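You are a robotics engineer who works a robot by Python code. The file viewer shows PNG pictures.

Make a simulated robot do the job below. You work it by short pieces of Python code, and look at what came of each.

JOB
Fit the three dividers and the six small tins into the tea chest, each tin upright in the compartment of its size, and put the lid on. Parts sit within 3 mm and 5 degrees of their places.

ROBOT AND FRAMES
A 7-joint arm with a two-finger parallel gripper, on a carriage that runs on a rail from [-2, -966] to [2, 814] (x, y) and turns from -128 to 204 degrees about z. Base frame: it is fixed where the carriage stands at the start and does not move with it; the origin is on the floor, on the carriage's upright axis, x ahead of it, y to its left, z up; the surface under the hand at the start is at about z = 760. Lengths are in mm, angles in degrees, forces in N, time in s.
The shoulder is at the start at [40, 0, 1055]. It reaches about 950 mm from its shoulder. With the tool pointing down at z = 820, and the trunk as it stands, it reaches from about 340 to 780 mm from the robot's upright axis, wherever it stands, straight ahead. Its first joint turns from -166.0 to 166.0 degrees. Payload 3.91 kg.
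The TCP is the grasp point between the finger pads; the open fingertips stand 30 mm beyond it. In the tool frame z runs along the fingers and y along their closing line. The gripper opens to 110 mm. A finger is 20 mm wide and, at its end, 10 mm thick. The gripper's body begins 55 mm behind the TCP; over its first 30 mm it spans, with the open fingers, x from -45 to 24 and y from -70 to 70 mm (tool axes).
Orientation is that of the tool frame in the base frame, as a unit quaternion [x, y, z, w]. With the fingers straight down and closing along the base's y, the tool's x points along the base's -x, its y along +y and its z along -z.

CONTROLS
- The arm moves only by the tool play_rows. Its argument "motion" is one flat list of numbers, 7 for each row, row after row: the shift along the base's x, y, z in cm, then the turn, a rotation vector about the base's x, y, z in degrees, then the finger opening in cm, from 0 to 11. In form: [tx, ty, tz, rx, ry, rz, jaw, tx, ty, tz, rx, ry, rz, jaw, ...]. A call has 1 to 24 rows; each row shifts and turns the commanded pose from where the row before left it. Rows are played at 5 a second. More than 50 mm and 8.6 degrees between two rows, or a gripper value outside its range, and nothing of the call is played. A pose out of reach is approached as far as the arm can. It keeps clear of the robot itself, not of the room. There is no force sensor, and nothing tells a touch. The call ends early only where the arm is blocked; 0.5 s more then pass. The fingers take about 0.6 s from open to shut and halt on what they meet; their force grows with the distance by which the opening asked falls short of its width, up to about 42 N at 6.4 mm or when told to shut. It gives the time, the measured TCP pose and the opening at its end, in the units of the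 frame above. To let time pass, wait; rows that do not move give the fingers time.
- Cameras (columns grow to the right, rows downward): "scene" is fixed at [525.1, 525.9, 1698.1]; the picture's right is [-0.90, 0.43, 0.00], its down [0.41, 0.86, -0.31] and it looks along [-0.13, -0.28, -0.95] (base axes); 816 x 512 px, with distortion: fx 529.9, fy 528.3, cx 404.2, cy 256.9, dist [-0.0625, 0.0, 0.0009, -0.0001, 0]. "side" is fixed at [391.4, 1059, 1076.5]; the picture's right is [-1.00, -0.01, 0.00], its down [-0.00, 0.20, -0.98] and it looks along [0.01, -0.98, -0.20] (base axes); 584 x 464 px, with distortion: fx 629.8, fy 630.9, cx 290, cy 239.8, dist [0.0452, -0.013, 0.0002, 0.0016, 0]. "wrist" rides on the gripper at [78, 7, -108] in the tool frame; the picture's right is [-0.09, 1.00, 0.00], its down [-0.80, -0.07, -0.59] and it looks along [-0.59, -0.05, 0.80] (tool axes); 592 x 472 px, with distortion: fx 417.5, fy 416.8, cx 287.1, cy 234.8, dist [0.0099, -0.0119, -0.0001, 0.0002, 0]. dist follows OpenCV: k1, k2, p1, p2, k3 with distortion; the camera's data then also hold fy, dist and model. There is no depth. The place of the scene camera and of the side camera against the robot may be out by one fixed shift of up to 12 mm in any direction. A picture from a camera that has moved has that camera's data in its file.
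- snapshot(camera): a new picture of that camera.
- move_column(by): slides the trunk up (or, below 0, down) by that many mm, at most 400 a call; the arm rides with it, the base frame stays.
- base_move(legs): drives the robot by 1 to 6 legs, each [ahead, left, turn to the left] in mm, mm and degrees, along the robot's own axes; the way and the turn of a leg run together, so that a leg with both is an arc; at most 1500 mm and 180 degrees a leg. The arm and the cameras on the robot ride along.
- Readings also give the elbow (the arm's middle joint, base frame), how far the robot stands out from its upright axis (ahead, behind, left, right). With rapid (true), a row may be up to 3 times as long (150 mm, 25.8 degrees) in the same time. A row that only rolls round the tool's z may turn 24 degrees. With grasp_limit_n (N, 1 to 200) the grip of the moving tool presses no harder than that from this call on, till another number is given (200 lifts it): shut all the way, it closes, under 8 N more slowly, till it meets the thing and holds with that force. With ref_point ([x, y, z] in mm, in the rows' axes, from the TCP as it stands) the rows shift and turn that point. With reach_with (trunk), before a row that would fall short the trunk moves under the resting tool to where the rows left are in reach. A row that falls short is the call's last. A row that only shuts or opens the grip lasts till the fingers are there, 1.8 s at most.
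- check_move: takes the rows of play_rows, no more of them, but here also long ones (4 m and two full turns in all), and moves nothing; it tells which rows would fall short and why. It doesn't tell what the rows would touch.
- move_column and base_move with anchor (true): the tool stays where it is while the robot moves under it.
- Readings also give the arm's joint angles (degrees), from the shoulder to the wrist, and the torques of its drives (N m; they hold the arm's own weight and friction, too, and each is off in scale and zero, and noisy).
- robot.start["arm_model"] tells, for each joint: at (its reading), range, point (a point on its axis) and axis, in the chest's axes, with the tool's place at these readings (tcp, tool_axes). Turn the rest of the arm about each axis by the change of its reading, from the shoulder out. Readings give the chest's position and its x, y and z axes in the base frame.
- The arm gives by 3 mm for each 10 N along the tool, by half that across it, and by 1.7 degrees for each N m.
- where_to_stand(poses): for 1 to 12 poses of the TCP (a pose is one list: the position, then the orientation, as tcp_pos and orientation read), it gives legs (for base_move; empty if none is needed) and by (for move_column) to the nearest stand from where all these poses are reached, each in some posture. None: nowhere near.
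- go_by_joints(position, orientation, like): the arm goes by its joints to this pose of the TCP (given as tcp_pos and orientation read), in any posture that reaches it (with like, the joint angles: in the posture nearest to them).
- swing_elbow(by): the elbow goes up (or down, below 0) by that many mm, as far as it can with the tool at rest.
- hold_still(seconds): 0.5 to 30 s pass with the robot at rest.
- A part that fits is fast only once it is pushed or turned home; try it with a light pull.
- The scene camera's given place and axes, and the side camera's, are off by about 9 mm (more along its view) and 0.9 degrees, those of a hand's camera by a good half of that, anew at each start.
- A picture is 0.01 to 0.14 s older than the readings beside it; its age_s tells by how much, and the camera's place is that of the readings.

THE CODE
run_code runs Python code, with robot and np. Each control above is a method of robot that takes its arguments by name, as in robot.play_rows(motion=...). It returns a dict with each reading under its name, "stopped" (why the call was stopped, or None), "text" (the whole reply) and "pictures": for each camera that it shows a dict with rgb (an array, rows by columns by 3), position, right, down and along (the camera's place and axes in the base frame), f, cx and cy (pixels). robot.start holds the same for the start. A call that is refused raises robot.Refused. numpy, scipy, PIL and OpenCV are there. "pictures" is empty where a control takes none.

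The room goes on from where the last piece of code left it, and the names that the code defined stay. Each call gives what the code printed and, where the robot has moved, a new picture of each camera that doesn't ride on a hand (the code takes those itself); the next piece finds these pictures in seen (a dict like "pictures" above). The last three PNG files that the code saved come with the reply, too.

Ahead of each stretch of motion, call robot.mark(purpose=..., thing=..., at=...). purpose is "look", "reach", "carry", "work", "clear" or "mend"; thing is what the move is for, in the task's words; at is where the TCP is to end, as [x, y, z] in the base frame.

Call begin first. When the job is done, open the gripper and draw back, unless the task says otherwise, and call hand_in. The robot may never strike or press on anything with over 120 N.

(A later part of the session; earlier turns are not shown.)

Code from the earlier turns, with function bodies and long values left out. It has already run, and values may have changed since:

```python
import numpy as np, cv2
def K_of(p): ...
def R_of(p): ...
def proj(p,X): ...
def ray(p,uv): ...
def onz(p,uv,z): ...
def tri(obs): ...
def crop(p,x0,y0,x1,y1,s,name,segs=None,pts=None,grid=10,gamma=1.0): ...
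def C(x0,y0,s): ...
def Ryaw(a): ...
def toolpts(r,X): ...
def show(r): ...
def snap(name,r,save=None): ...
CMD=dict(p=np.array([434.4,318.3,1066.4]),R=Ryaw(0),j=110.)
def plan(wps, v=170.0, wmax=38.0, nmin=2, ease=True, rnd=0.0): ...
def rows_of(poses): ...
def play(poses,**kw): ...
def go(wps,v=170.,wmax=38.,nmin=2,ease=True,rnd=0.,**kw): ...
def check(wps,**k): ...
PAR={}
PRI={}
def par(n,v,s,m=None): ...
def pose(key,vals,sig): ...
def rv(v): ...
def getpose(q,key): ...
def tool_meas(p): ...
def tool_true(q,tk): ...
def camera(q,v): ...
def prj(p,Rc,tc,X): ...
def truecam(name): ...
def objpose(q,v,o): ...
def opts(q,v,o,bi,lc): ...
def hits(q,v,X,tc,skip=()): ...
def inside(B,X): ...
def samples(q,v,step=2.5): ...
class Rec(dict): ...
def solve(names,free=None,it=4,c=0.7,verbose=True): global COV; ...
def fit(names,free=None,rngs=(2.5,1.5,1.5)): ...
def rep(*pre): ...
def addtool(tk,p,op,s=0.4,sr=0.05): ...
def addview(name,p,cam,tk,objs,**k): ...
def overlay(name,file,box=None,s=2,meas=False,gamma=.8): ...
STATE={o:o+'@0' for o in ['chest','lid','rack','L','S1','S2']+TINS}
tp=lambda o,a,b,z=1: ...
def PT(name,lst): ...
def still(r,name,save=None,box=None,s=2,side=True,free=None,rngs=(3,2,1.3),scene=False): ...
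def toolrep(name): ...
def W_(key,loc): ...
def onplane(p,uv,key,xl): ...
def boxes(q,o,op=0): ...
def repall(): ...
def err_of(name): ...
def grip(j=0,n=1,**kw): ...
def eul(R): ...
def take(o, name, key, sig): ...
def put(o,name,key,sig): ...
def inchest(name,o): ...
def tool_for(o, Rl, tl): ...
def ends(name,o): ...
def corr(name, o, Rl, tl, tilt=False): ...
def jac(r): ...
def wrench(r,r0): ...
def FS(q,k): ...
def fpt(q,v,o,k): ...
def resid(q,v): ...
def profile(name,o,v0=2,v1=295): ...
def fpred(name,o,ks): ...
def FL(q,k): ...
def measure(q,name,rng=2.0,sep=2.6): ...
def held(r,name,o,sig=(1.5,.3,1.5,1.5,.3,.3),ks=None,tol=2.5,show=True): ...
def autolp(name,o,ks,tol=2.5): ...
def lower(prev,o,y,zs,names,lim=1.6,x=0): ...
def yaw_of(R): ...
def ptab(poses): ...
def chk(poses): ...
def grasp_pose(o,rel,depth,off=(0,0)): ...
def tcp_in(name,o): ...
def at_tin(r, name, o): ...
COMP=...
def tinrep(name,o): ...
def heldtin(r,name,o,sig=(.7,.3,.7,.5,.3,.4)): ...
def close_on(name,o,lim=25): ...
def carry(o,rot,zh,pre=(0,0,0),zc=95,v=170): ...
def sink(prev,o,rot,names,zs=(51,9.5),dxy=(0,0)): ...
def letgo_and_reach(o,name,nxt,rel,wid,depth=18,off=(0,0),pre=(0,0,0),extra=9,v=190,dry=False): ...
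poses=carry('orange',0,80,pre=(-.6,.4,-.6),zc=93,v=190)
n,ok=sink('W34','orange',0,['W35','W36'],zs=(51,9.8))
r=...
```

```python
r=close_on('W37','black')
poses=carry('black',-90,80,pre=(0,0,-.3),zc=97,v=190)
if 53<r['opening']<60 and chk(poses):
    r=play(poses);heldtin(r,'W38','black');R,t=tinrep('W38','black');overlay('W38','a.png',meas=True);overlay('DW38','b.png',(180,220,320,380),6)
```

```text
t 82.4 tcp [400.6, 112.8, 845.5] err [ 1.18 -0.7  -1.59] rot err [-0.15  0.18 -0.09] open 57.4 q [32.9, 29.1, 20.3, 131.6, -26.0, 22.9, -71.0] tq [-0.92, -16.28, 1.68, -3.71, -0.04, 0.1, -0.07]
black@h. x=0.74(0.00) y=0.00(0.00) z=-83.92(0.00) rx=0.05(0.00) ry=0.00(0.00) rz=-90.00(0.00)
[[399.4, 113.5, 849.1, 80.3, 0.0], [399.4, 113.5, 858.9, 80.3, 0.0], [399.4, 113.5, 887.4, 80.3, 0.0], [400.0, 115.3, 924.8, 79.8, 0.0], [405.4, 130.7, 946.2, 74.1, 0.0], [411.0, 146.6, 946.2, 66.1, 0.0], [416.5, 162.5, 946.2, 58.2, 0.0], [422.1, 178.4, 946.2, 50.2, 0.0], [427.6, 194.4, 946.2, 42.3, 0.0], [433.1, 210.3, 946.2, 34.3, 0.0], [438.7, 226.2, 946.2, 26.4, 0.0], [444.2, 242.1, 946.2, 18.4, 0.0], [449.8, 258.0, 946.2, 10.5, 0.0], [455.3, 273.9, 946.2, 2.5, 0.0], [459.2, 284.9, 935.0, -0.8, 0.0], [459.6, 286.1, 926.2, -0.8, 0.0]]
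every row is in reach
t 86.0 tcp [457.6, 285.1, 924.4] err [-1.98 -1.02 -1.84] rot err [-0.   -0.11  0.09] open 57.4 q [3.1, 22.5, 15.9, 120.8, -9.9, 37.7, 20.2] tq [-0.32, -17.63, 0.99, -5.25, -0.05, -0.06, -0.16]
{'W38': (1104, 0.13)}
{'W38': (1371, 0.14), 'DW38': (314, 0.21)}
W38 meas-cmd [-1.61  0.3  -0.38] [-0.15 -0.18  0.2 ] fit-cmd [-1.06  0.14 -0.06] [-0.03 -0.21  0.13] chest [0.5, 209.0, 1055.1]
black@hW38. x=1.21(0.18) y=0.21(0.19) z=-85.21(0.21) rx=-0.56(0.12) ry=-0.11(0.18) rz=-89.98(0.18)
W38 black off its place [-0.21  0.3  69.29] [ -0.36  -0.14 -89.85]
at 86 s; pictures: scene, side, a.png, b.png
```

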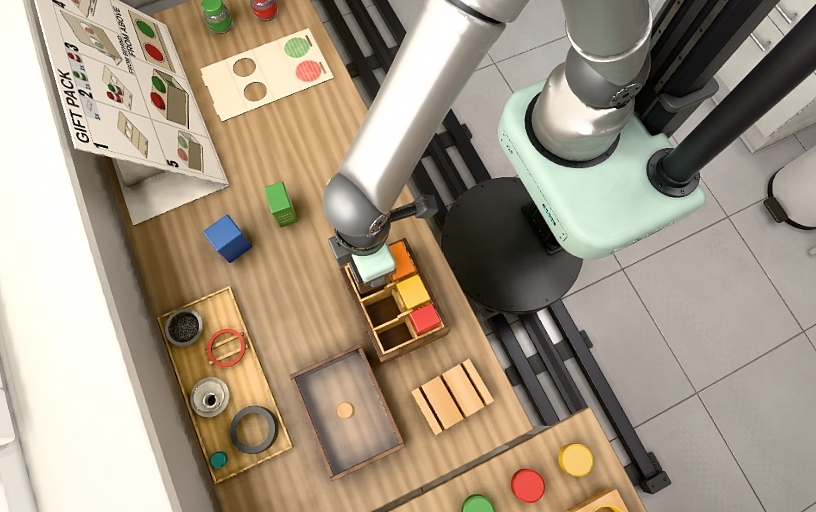

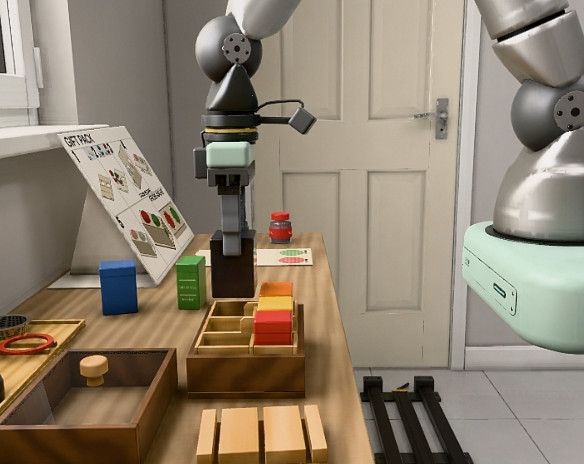

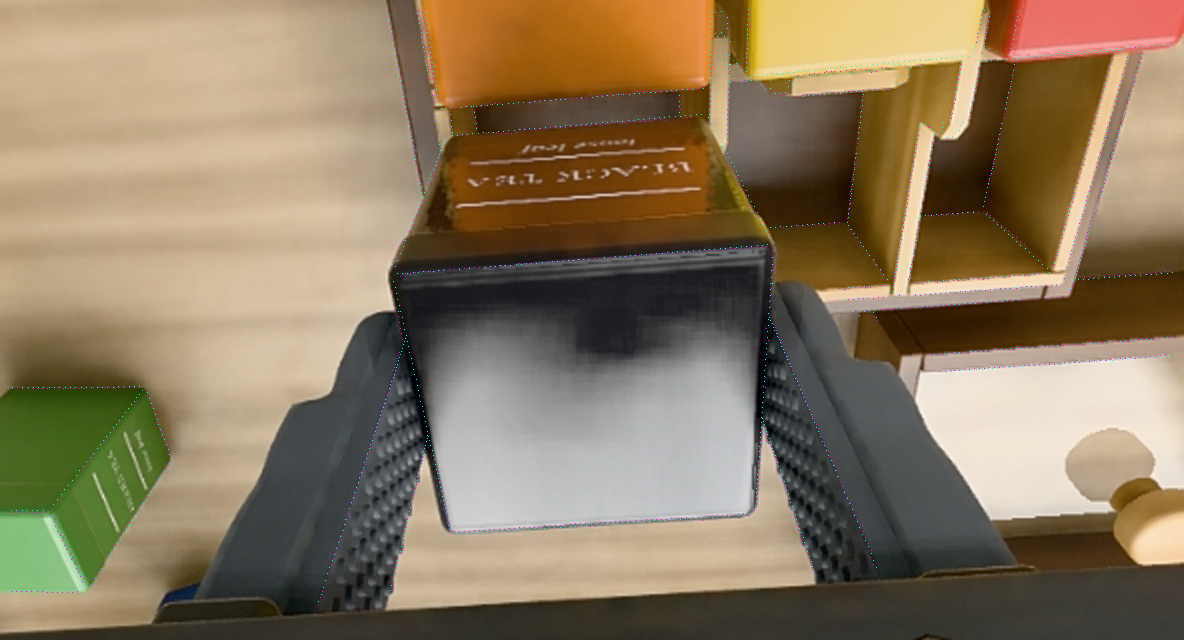

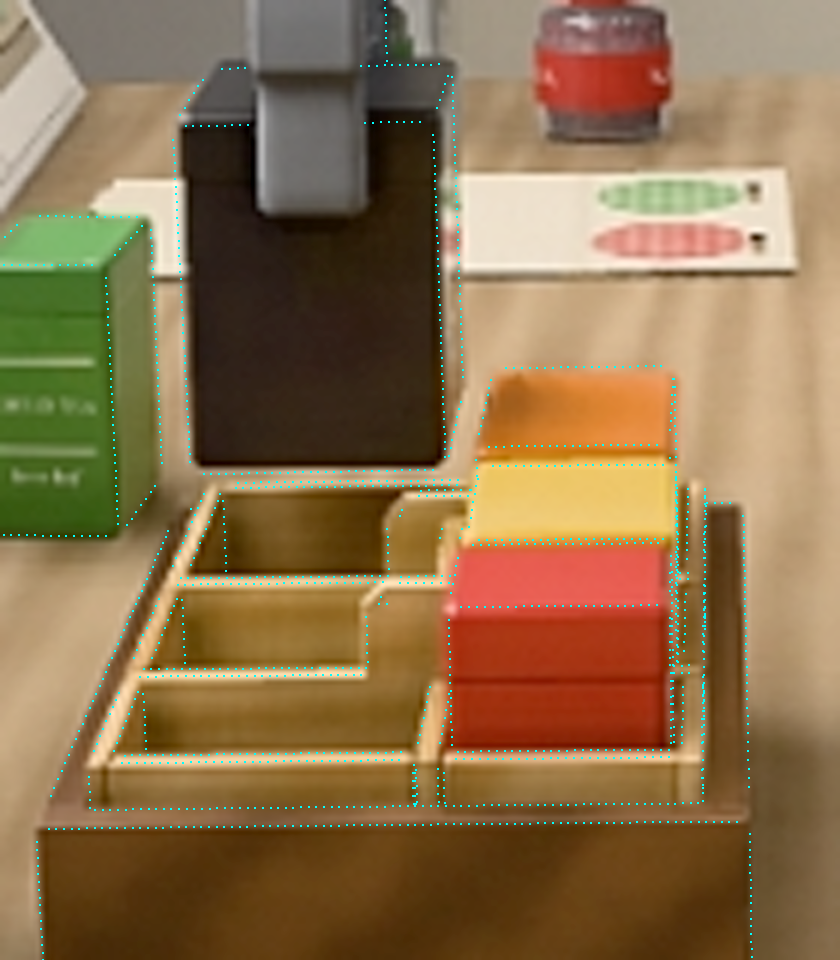

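```python
def sink(prev,o,rot,names,zs=(51,9.8),dxy=(0,0)):
    PAR[STATE[o]+'.z']=PAR[o+'@h.z']   # height in the grip as measured at the grasp
    for z,n in zip(zs,names):
        p_,R_=corr(prev,o,rv([0,0,rot]),[COMP[o][0]+dxy[0],COMP[o][1]+dxy[1],z]);p0=CMD['p'].copy();print('step',p_-p0)
        r=go([(np.r_[p_[:2],p0[2]-3],R_,0),(p_,R_,0)],v=55)
        heldtin(r,n,o,sig=(.3,.15,.12,.2,.15,.2));R,t=tinrep(n,o);prev=n
        if t[2]>z+2 or r['stopped']: print('held back');return n,False
    return n,True
n,ok=sink('W38','black',-90,['W39','W40']);overlay(n,'b.png')
if ok:
    r=letgo_and_reach('black',n,'green',90,35,pre=(-.3,0,-.7))
    if r: at_tin(r,'W41','green');overlay('W41','a.png',meas=True)
```

```text
step [  0.21  -0.3  -29.25]
t 87.3 tcp [459.1, 285.4, 896.0] err [-0.69 -0.42 -1.  ] rot err [-0.   -0.11  0.36] open 57.4 q [2.1, 26.0, 14.5, 121.5, -11.5, 33.6, 21.3] tq [-0.27, -17.77, 1.67, -4.71, 0.07, 0.02, -0.12]
{'W39': (968, 0.14)}
{'W39': (1187, 0.12), 'DW39': (302, 0.2)}
W39 meas-cmd [-1.58 -0.97 -0.08] [-0.13 -0.15  0.41] fit-cmd [-0.35 -0.42  0.03] [-0.06 -0.14  0.41] chest [0.4, 209.0, 1055.1]
black@hW39. x=0.66(0.17) y=0.15(0.11) z=-83.95(0.10) rx=-0.59(0.12) ry=-0.00(0.10) rz=-90.02(0.13)
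W39 black off its place [ 0.07 -0.65 41.4 ] [ -0.46  -0.06 -89.76]
step [ -0.06   0.65 -41.26]
t 88.7 tcp [457.6, 284.8, 856.5] err [-2.12 -1.67  0.76] rot err [-0.   -0.11  0.03] open 57.4 q [1.1, 31.3, 13.6, 122.0, -15.0, 28.1, 24.9] tq [-1.38, -17.37, 1.09, -4.84, 0.07, 0.06, -0.07]
{'W40': (874, 0.12)}
{'W40': (1073, 0.11), 'DW40': (269, 0.2)}
W40 meas-cmd [-0.45  0.31  1.93] [-0.08 -0.11  0.1 ] fit-cmd [-0.45 -0.47  1.37] [-0.06 -0.03  0.21] chest [0.4, 208.9, 1055.6]
black@hW40. x=0.50(0.18) y=0.13(0.12) z=-83.96(0.10) rx=-0.72(0.13) ry=0.04(0.10) rz=-90.12(0.14)
W40 black off its place [-0.42 -0.08  1.47] [ -0.69  -0.02 -90.29]
[[459.7, 286.5, 865.5, -1.2, 66.4], [462.2, 281.0, 891.5, 0.4, 66.4], [470.1, 263.1, 895.8, 8.1, 65.2], [477.6, 246.4, 895.5, 16.1, 63.7], [485.1, 229.6, 895.2, 24.0, 62.2], [492.6, 212.8, 894.9, 32.0, 60.8], [500.1, 196.0, 894.6, 39.9, 59.3], [507.6, 179.2, 894.3, 47.9, 57.8], [515.1, 162.4, 894.0, 55.8, 56.4], [522.6, 145.7, 893.8, 63.8, 54.9], [530.1, 128.9, 893.5, 71.7, 53.4], [537.6, 112.1, 893.2, 79.7, 52.0], [545.5, 94.3, 882.4, 84.9, 51.0], [547.4, 90.1, 856.1, 84.9, 51.0], [547.4, 90.1, 847.0, 84.9, 51.0]]
every row is in reach
t 89.5 tcp [457.6, 285.0, 856.4] err [-2.12 -1.47  0.66] rot err [-0.   -0.11  0.03] open 66.3 q [1.1, 31.3, 13.6, 122.0, -15.0, 28.1, 24.9] tq [-1.07, -18.83, 1.15, -4.42, -0.01, -0.01, -0.04]
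t 93.1 tcp [547.4, 90.3, 847.1] err [0.01 0.19 0.12] rot err [ 0.    0.   -0.01] open 50.9 q [37.0, 45.4, 32.0, 102.8, -34.3, 41.9, -71.4] tq [-0.9, -22.02, 3.98, -4.34, 0.0, -0.06, -0.03]
{'W41': (479, 0.1)}
W41 meas-cmd [-1.64  0.34 -0.58] [ 0.13 -0.12  0.07] fit-cmd [-1.04  0.32 -1.11] [ 0.13 -0.11  0.08] chest [0.4, 209.0, 1055.3]
{'W41': (482, 0.07)}
W41 meas-cmd [-1.64  0.34 -0.58] [ 0.13 -0.12  0.07] fit-cmd [-1.55  0.12 -0.71] [ 0.14 -0.12  0.06] chest [0.4, 209.0, 1055.3]
tcp in tin [-0.76 -0.09 84.25] [-0.11 -0.15 90.29]
at 93 s; pictures: scene, side, b.png, a.png
```

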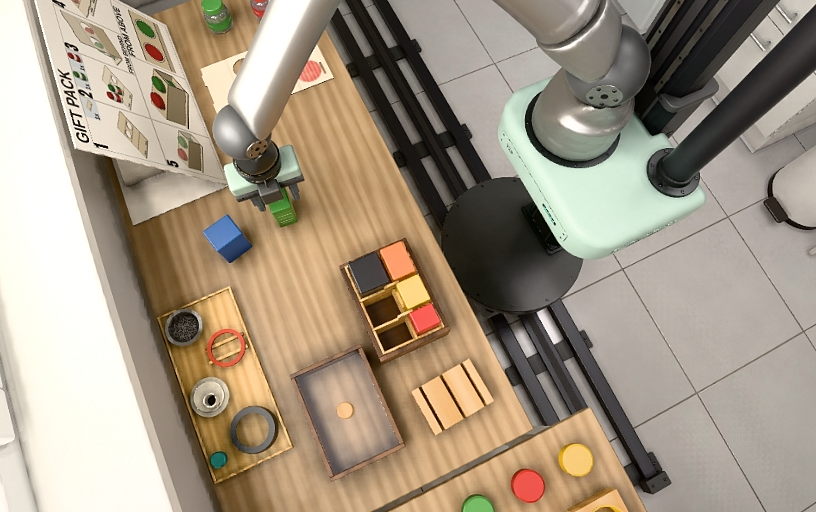

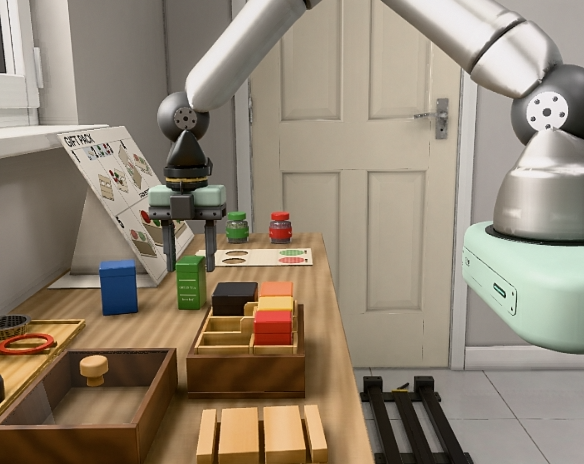

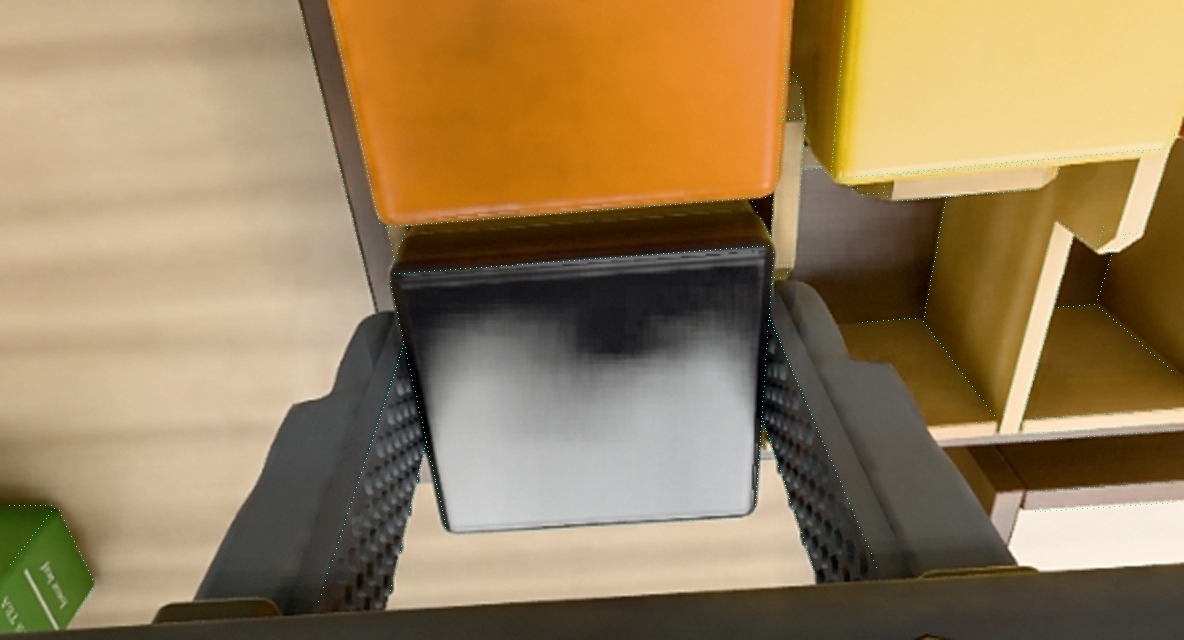

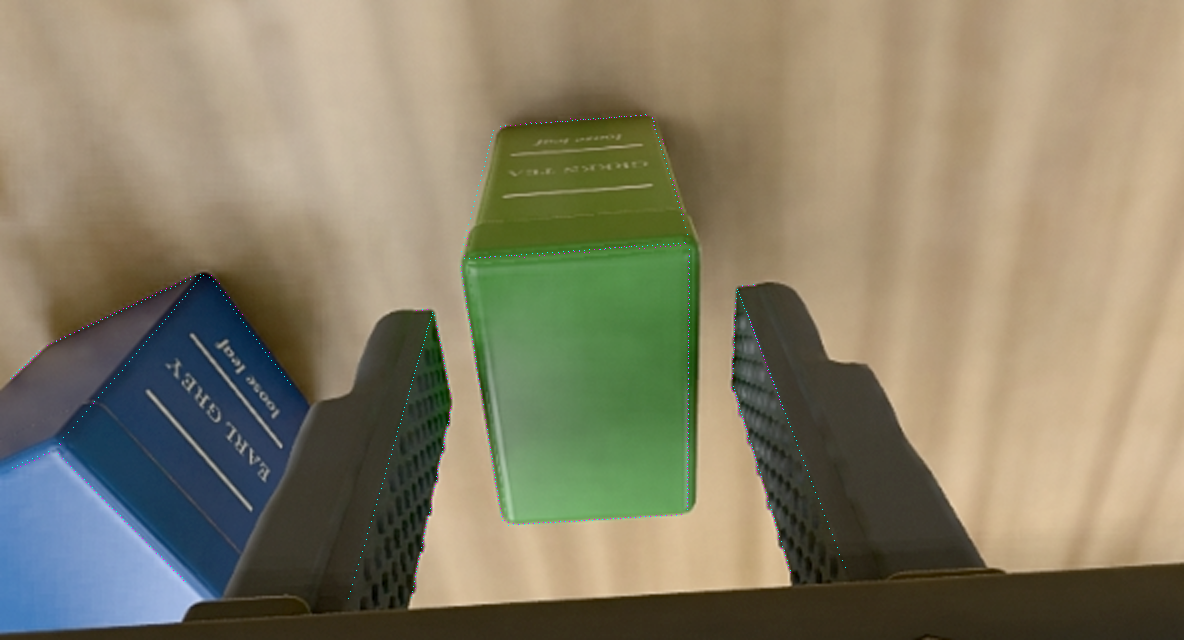

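```python
for o in('black','orange','red','yellow'): PAR[o+'@c.z']=9.8;PAR[o+'@c.rx']=0;PAR[o+'@c.ry']=0
r=close_on('W41','green')
poses=carry('green',-90,80,pre=(-.6,.3,-.2),zc=97,v=190)
if 31<r['opening']<38 and chk(poses):
    r=play(poses);heldtin(r,'W42','green',sig=(.5,.3,.15,.3,.3,.4));R,t=tinrep('W42','green');overlay('W42','a.png',meas=True);overlay('DW42','b.png',(180,220,320,380),6)
```

```text
t 94.1 tcp [547.4, 90.2, 847.1] err [0.01 0.09 0.12] rot err [ 0.    0.   -0.01] open 35.1 q [37.1, 45.4, 32.0, 102.8, -34.3, 41.8, -71.4] tq [-0.51, -21.91, 3.79, -4.52, 0.1, -0.01, -0.18]
green@h. x=-0.13(0.00) y=0.00(0.00) z=-84.25(0.00) rx=-0.15(0.00) ry=0.00(0.00) rz=-90.00(0.00)
[[547.4, 90.1, 849.0, 84.9, 0.0], [547.4, 90.1, 858.3, 84.9, 0.0], [547.4, 90.1, 885.3, 84.9, 0.0], [547.1, 91.0, 921.9, 84.8, 0.0], [542.2, 108.7, 946.5, 79.5, 0.0], [534.6, 135.4, 946.5, 71.7, 0.0], [527.0, 162.2, 946.5, 64.0, 0.0], [519.5, 188.9, 946.5, 56.2, 0.0], [511.9, 215.7, 946.5, 48.5, 0.0], [504.4, 242.5, 946.5, 40.8, 0.0], [496.8, 269.2, 946.5, 33.0, 0.0], [489.3, 296.0, 946.5, 25.3, 0.0], [481.7, 322.7, 946.5, 17.5, 0.0], [474.2, 349.5, 946.5, 9.8, 0.0], [466.6, 376.2, 946.5, 2.1, 0.0], [462.5, 390.8, 934.8, -0.8, 0.0], [462.2, 391.9, 926.5, -0.8, 0.0]]
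every row is in reach
t 97.9 tcp [461.2, 392.0, 926.9] err [-1.    0.1   0.43] rot err [ 0.11 -0.12  0.21] open 35.1 q [-5.8, 27.0, 21.6, 114.4, -14.8, 41.1, 37.1] tq [-0.71, -18.01, 2.06, -5.81, 0.03, -0.02, -0.15]
{'W42': (1173, 0.19)}
{'W42': (1339, 0.18), 'DW42': (288, 0.22)}
W42 meas-cmd [-0.69 -0.42  0.27] [-0.2  -0.15  0.16] fit-cmd [-1.59  0.22  0.58] [-0.05 -0.14  0.08] chest [0.4, 209.0, 1056.0]
green@hW42. x=-0.12(0.18) y=0.14(0.18) z=-84.29(0.13) rx=-0.50(0.14) ry=-0.25(0.17) rz=-89.47(0.21)
W42 green off its place [-0.99 -0.03 71.08] [ -0.35  -0.3  -89.39]
at 98 s; pictures: scene, side, a.png, b.png
```

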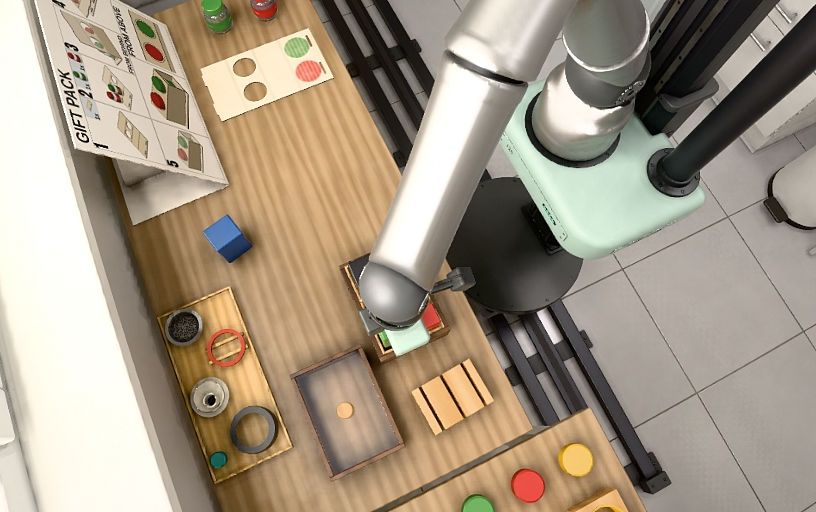

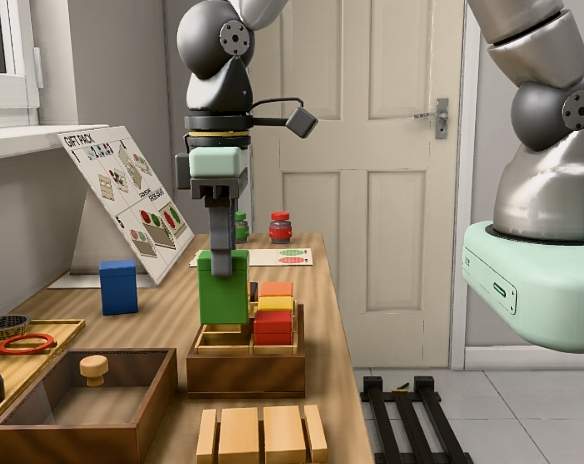

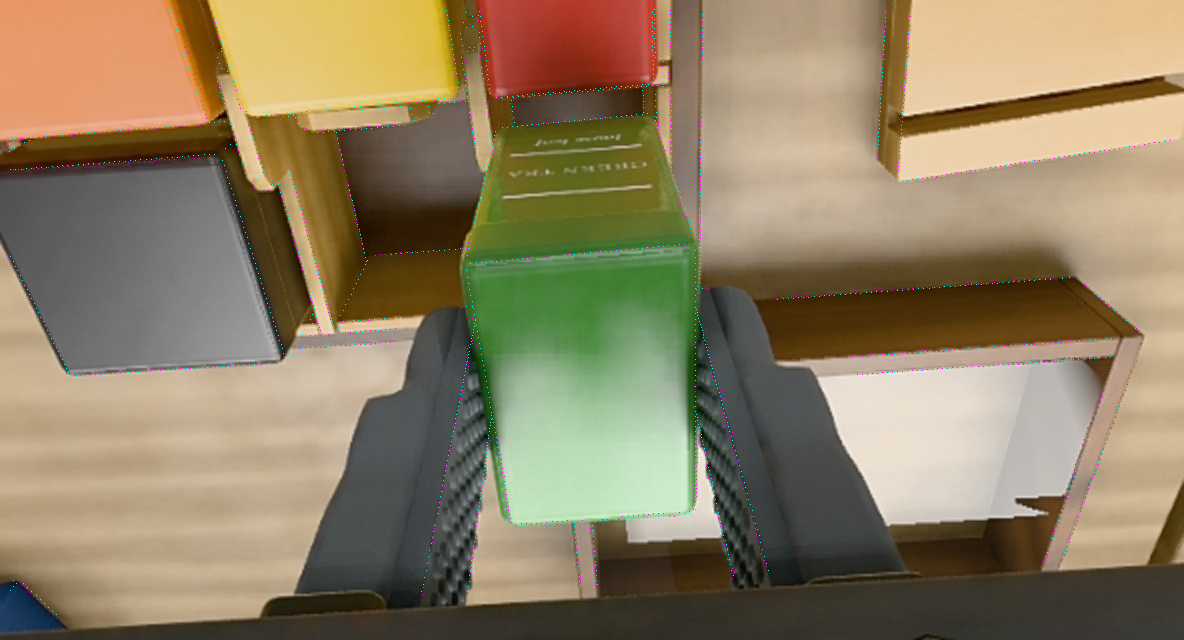

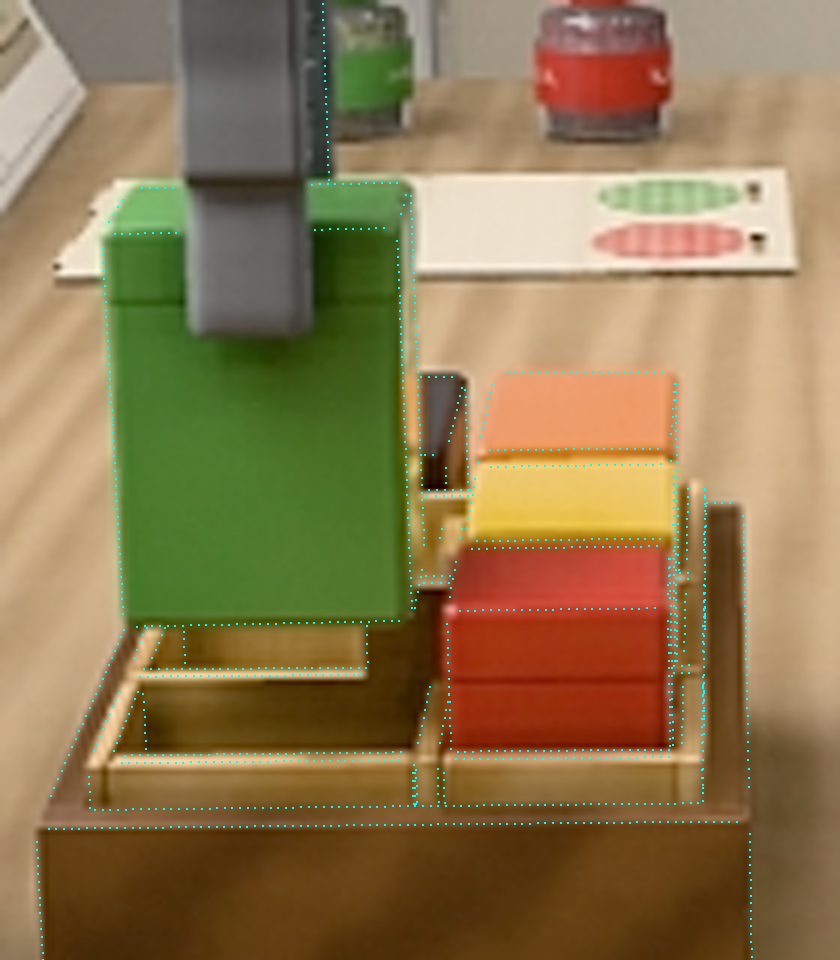

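```python
n,ok=sink('W42','green',-90,['W43','W44'],zs=(51,10.2));overlay(n,'b.png')
if ok:
    PAR['blue.h']=72.8
    r=letgo_and_reach('green',n,'blue',0,46,depth=8,pre=(-.5,0,-.7))
    if r: at_tin(r,'W45','blue');overlay('W45','a.png',meas=True)
```

```text
step [  0.99   0.02 -29.78]
t 99.2 tcp [463.2, 391.0, 897.0] err [ 0.01 -0.92  0.32] rot err [ 0.11 -0.12  0.25] open 35.1 q [-7.2, 30.4, 19.8, 115.0, -16.5, 37.2, 38.8] tq [-0.84, -18.14, 1.51, -5.35, -0.05, -0.09, -0.12]
{'W43': (1092, 0.19)}
{'W43': (1292, 0.18), 'DW43': (303, 0.21)}
W43 meas-cmd [-0.56 -0.64 -0.08] [-0.1  -0.14  0.35] fit-cmd [-1.08 -0.45  0.02] [ 0.01 -0.19  0.28] chest [0.4, 209.0, 1056.0]
green@hW43. x=-0.27(0.18) y=0.19(0.11) z=-84.25(0.11) rx=-0.60(0.13) ry=-0.35(0.10) rz=-89.53(0.15)
W43 green off its place [ 0.44 -0.51 40.77] [ -0.41  -0.34 -89.87]
step [ -0.44   0.52 -40.23]
t 100.7 tcp [461.8, 391.4, 856.5] err [-0.95 -1.04  0.05] rot err [ 0.    0.   -0.08] open 35.1 q [-9.4, 34.9, 17.2, 115.4, -18.6, 32.2, 41.1] tq [-1.32, -20.0, 1.51, -5.24, 0.04, 0.13, -0.08]
{'W44': (1110, 0.2)}
{'W44': (1269, 0.19), 'DW44': (263, 0.26)}
W44 meas-cmd [-0.84 -0.37  1.53] [-0.13 -0.12 -0.08] fit-cmd [-1.25 -0.32  1.19] [ 0.06 -0.41 -0.01] chest [0.4, 209.0, 1056.0]
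green@hW44. x=-0.49(0.20) y=0.23(0.12) z=-84.31(0.11) rx=-0.74(0.14) ry=-0.40(0.10) rz=-89.59(0.16)
W44 green off its place [-0.05  0.25  1.65] [ -0.33  -0.33 -90.35]
[[462.8, 392.4, 865.7, -1.5, 44.1], [465.7, 388.2, 890.6, -1.3, 44.1], [485.2, 360.0, 895.7, 0.3, 45.8], [506.0, 329.8, 895.4, 2.1, 47.8], [526.9, 299.5, 895.0, 3.8, 49.9], [547.7, 269.3, 894.7, 5.5, 51.9], [568.6, 239.1, 894.3, 7.3, 54.0], [589.5, 208.9, 894.0, 9.0, 56.1], [610.3, 178.6, 893.7, 10.7, 58.1], [631.2, 148.4, 893.3, 12.5, 60.2], [650.9, 119.9, 889.1, 14.0, 62.0], [656.4, 111.9, 866.1, 14.0, 62.0], [656.4, 111.9, 857.5, 14.0, 62.0]]
every row is in reach
t 101.2 tcp [461.8, 391.4, 856.5] err [-0.95 -1.04  0.05] rot err [ 0.    0.   -0.08] open 44.2 q [-9.4, 34.9, 17.2, 115.4, -18.6, 32.2, 41.1] tq [-0.77, -19.08, 1.54, -4.82, 0.1, 0.1, -0.15]
t 104.7 tcp [655.8, 110.3, 857.4] err [-0.59 -1.59 -0.12] rot err [0.   0.   0.01] open 62.3 q [22.0, 53.6, 21.7, 77.7, -22.0, 52.9, -9.1] tq [-0.54, -26.48, 2.92, -6.05, 0.05, 0.02, -0.13]
{'W45': (442, 0.11)}
W45 meas-cmd [-1.23 -1.11  0.38] [-0.21 -0.03 -0.03] fit-cmd [-0.14 -0.46 -0.36] [-0.2  -0.03 -0.03] chest [0.4, 209.0, 1055.3]
{'W45': (469, 0.1)}
W45 meas-cmd [-1.23 -1.11  0.38] [-0.21 -0.03 -0.03] fit-cmd [-0.89 -0.76 -0.37] [-0.21 -0.03 -0.03] chest [0.4, 209.0, 1055.3]
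tcp in tin [ 0.24 -0.15 95.13] [-0.21  0.02 -0.27]
at 105 s; pictures: scene, side, b.png, a.png
```

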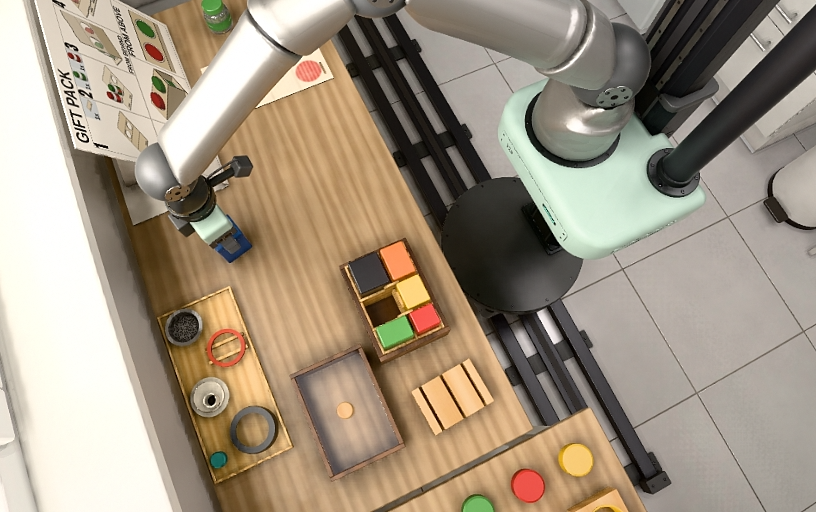

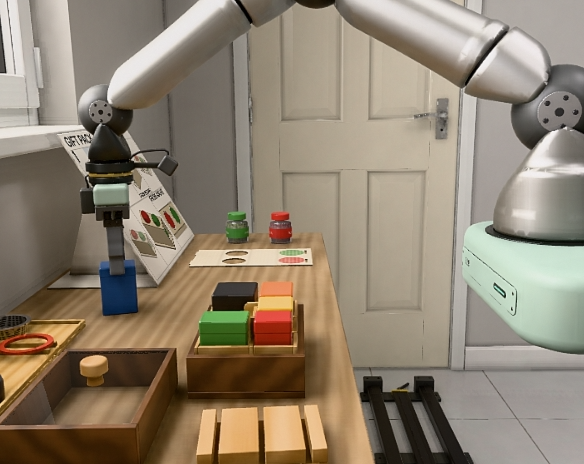

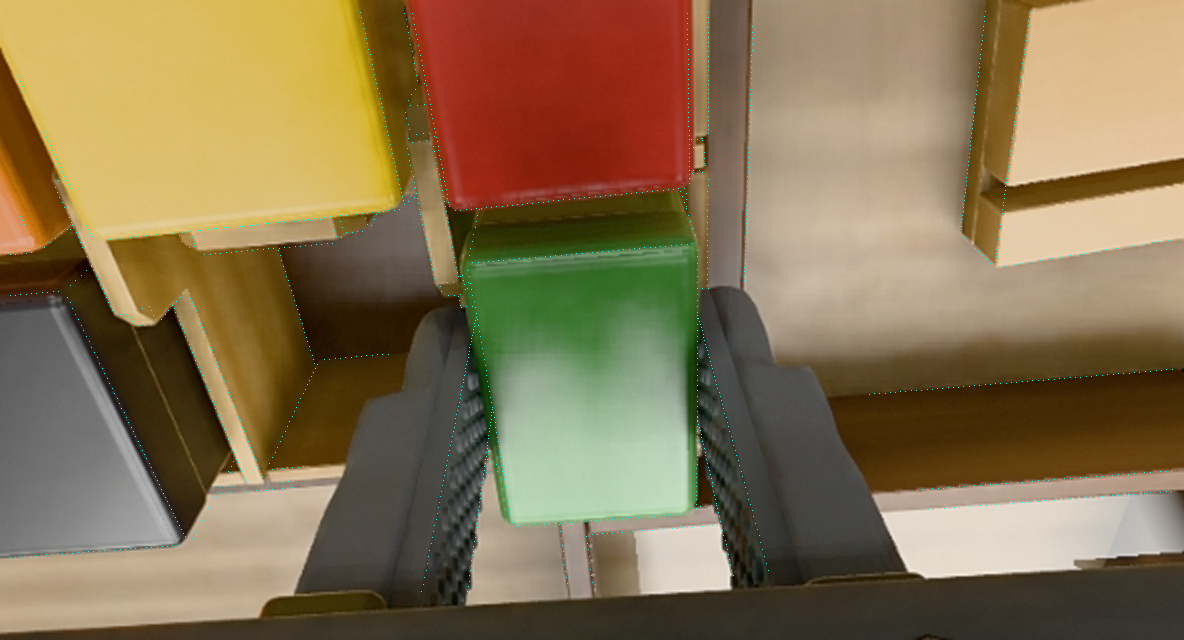

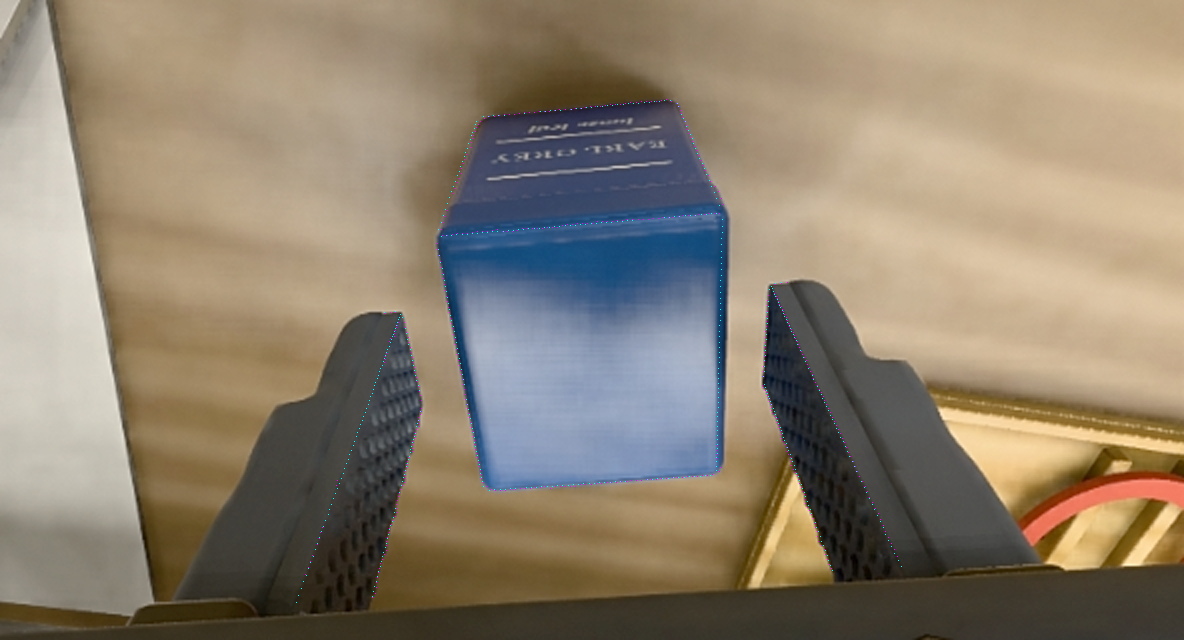

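```python
PAR['green@c.z']=9.8;PAR['green@c.rx']=0;PAR['green@c.ry']=0
r=close_on('W45','blue',lim=32)
p0=CMD['p'].copy()
robot.mark(purpose='carry',thing='blue tin',at=[461,345,877])
r=play([(p0+[0,0,z],CMD['R'],0) for z in(2,8,14)])
heldtin(r,'W46','blue',sig=(.5,.3,1.5,.3,.3,.4))
if 42<r['opening']<49 and abs(PAR[STATE['blue']+'.z']-PAR['blue@h.z'])<1.5:
    PAR[STATE['blue']+'.z']=PAR['blue@h.z']
    poses=carry('blue',0,87,pre=(-1,0,0),zc=98,v=170)[1:]
    if chk(poses):
        r=play(poses);heldtin(r,'W47','blue',sig=(.5,.3,.3,.3,.3,.4));R,t=tinrep('W47','blue');overlay('W47','a.png',meas=True);overlay('DW47','b.png',(180,220,320,380),6)
else: overlay('W46','a.png',meas=True)
```

```text
t 105.8 tcp [657.2, 112.9, 858.0] err [0.81 1.01 0.48] rot err [-0.01  0.11  0.01] open 46.5 q [22.0, 53.7, 21.7, 77.6, -21.9, 53.1, -9.1] tq [0.0, -25.88, 3.29, -6.42, 0.13, 0.12, -0.19]
blue@h. x=-0.21(0.00) y=0.00(0.00) z=-95.13(0.00) rx=0.00(0.00) ry=-0.02(0.00) rz=0.00(0.00)
t 106.7 tcp [656.1, 112.0, 870.8] err [-0.29  0.11 -0.72] rot err [-0.01  0.11  0.01] open 46.5 q [22.1, 52.4, 22.0, 77.5, -21.5, 54.3, -9.3] tq [-0.41, -25.52, 2.94, -6.79, 0.11, 0.02, -0.23]
{'W46': (169, 0.12)}
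{'W46': (411, 0.08), 'DW46': (295, 0.2)}
W46 meas-cmd [ 0.47  0.76 -0.43] [-0.11  0.07  0.03] fit-cmd [-0.1   0.6  -0.39] [-0.1   0.06  0.02] chest [0.3, 209.0, 1055.3]
blue@hW46. x=-0.51(0.19) y=-0.29(0.19) z=-95.33(0.27) rx=0.24(0.17) ry=-0.19(0.14) rz=0.08(0.20)
[[656.4, 111.9, 873.5, 14.0, 0.0], [656.4, 111.9, 881.6, 14.0, 0.0], [656.4, 111.9, 905.4, 14.0, 0.0], [655.0, 113.6, 937.4, 13.9, 0.0], [642.6, 128.5, 958.1, 12.9, 0.0], [621.8, 153.6, 958.1, 11.3, 0.0], [601.0, 178.7, 958.1, 9.7, 0.0], [580.2, 203.7, 958.1, 8.0, 0.0], [559.4, 228.8, 958.1, 6.4, 0.0], [538.7, 253.9, 958.1, 4.8, 0.0], [517.9, 279.0, 958.1, 3.1, 0.0], [497.1, 304.0, 958.1, 1.5, 0.0], [476.3, 329.1, 958.1, -0.1, 0.0], [464.2, 343.7, 951.1, -0.9, 0.0], [462.9, 345.3, 944.1, -0.9, 0.0]]
every row is in reach
t 109.9 tcp [462.1, 346.1, 942.5] err [-0.78  0.82 -1.64] rot err [-0.23  0.    0.17] open 46.5 q [2.6, 23.8, 24.5, 116.5, -14.5, 42.6, 31.5] tq [0.08, -17.01, 1.75, -5.99, 0.05, -0.01, -0.24]
{'W47': (969, 0.2)}
{'W47': (1210, 0.18), 'DW47': (304, 0.2)}
W47 meas-cmd [-0.92  0.65 -0.69] [-0.21 -0.02  0.22] fit-cmd [-0.77  0.09 -0.15] [-0.14 -0.12  0.1 ] chest [0.4, 209.0, 1055.8]
blue@hW47. x=-0.58(0.16) y=-0.20(0.20) z=-95.68(0.18) rx=0.45(0.17) ry=-0.00(0.12) rz=0.26(0.18)
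W47 blue off its place [ 0.68  0.35 76.63] [ 0.32 -0.12  0.29]
at 110 s; pictures: scene, side, a.png, b.png
```

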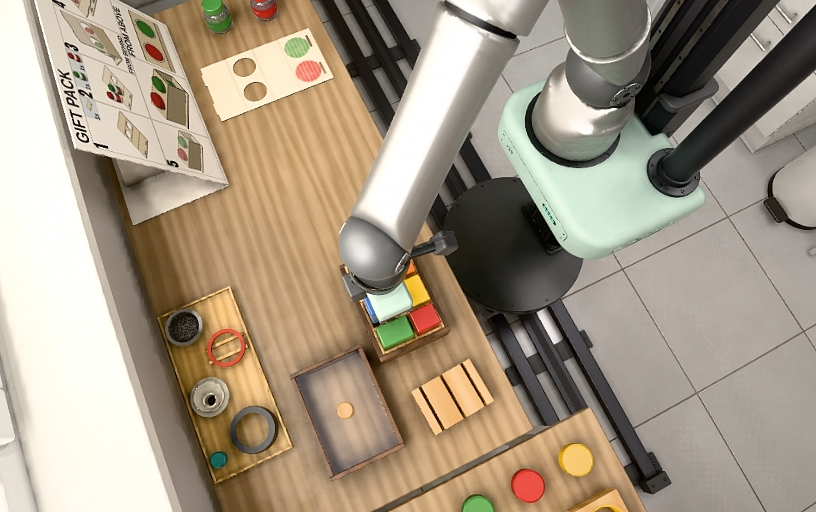

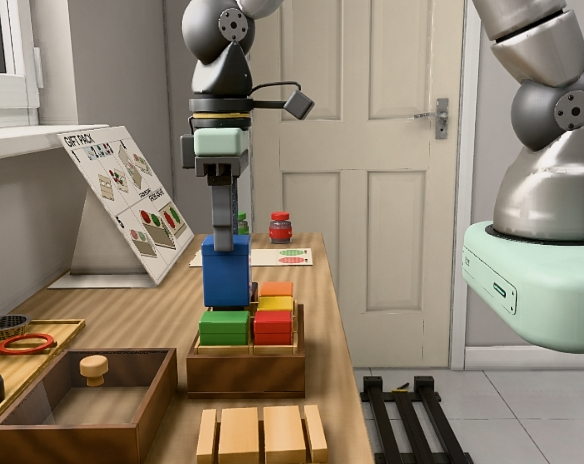

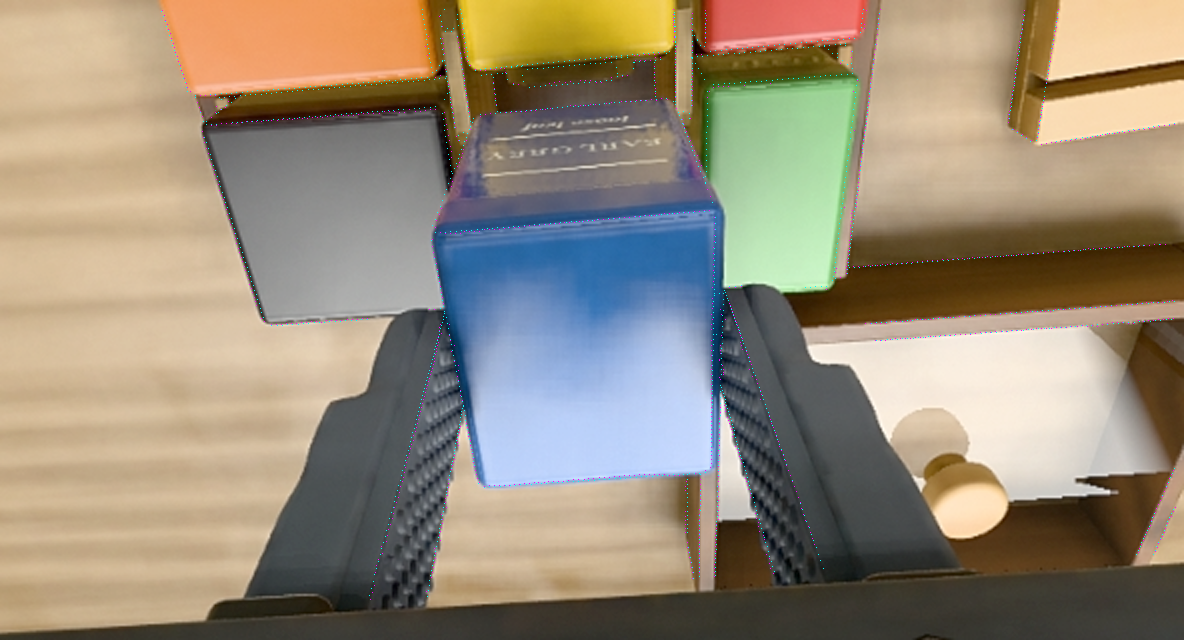

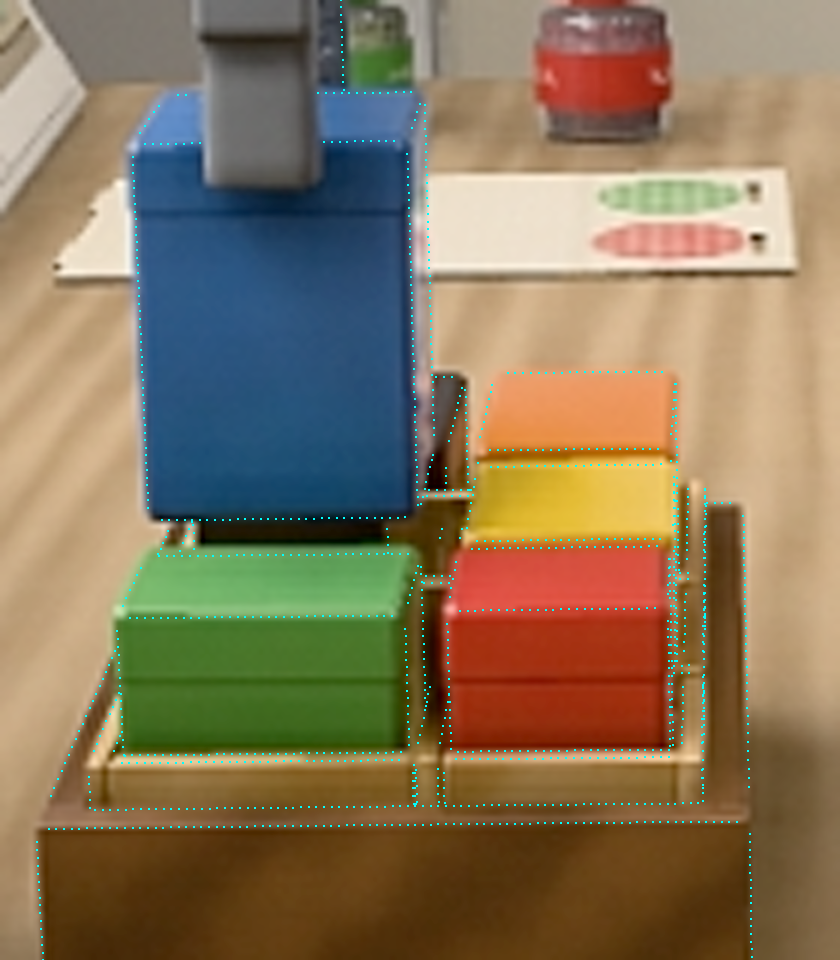

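```python
n,ok=sink('W47','blue',0,['W48','W49'],zs=(51,18.6));overlay(n,'b.png')
if ok:
    robot.mark(purpose='clear',thing='blue tin',at=[float(x) for x in CMD['p']+[0,0,20]])
    r=play([(CMD['p'].copy(),CMD['R'],j) for j in(47,50,54)])
    put('blue',n,'blue@c',[1,1,1,.5,.5,1]);PAR['blue@c.z']=9.8;PRI['blue@c.z']=(9.8,2)
    still(r,'W50','a.png',free=['blue@c.']);tinrep('W50','blue');overlay('DW50','c.png',(180,220,320,380),6)
```

```text
step [ -0.68  -0.34 -35.85]
t 111.5 tcp [462.0, 346.6, 907.8] err [-0.2   1.66 -0.5 ] rot err [-0.11  0.   -0.11] open 46.5 q [0.7, 27.5, 22.3, 117.8, -16.9, 37.7, 34.0] tq [-1.0, -17.5, 1.54, -5.95, -0.03, 0.09, -0.12]
{'W48': (1000, 0.19)}
{'W48': (1200, 0.18), 'DW48': (286, 0.21)}
W48 meas-cmd [-0.21 -0.01  1.03] [-0.24 -0.14 -0.19] fit-cmd [-0.81  0.11  0.7 ] [-0.1  -0.2  -0.13] chest [0.5, 209.0, 1055.8]
blue@hW48. x=-0.77(0.16) y=-0.21(0.12) z=-95.26(0.11) rx=0.55(0.11) ry=0.04(0.12) rz=0.43(0.15)
W48 blue off its place [-0.1   0.08 42.05] [ 0.44 -0.17 -0.06]
step [  0.09  -0.08 -33.12]
t 113.0 tcp [461.6, 345.5, 875.2] err [-0.69  0.64  0.02] rot err [-0.11  0.   -0.17] open 46.5 q [-1.2, 31.3, 20.0, 118.5, -19.1, 33.3, 35.9] tq [-0.9, -18.36, 1.95, -4.74, 0.06, -0.03, -0.09]
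{'W49': (959, 0.18)}
{'W49': (1162, 0.18), 'DW49': (260, 0.26)}
W49 meas-cmd [-1.43 -0.62  0.47] [-0.3  -0.01 -0.08] fit-cmd [-0.92 -0.4   0.27] [ 0.06 -0.17 -0.14] chest [0.4, 209.0, 1055.8]
blue@hW49. x=-0.94(0.17) y=-0.20(0.13) z=-95.40(0.11) rx=0.52(0.12) ry=0.15(0.12) rz=0.48(0.16)
W49 blue off its place [-0.33 -0.22  8.37] [ 0.58 -0.02  0.03]
t 114.1 tcp [461.6, 345.4, 875.3] err [-0.69  0.54  0.12] rot err [-0.11  0.   -0.17] open 53.8 q [-1.1, 31.2, 20.1, 118.6, -19.1, 33.2, 35.8] tq [-0.62, -18.11, 1.83, -4.82, 0.04, 0.0, -0.08]
{'W50': (1199, 0.13)}
W50 meas-cmd [-1.37 -0.77  0.5 ] [-0.23 -0.04 -0.07] fit-cmd [-1.09 -0.49  0.81] [-0.01 -0.14 -0.1 ] chest [0.4, 209.0, 1055.8]
W50 blue off its place [0.04 0.07 0.2 ] [ 0.38  0.36 -0.28]
at 114 s; pictures: scene, side, b.png, a.png, c.png
```

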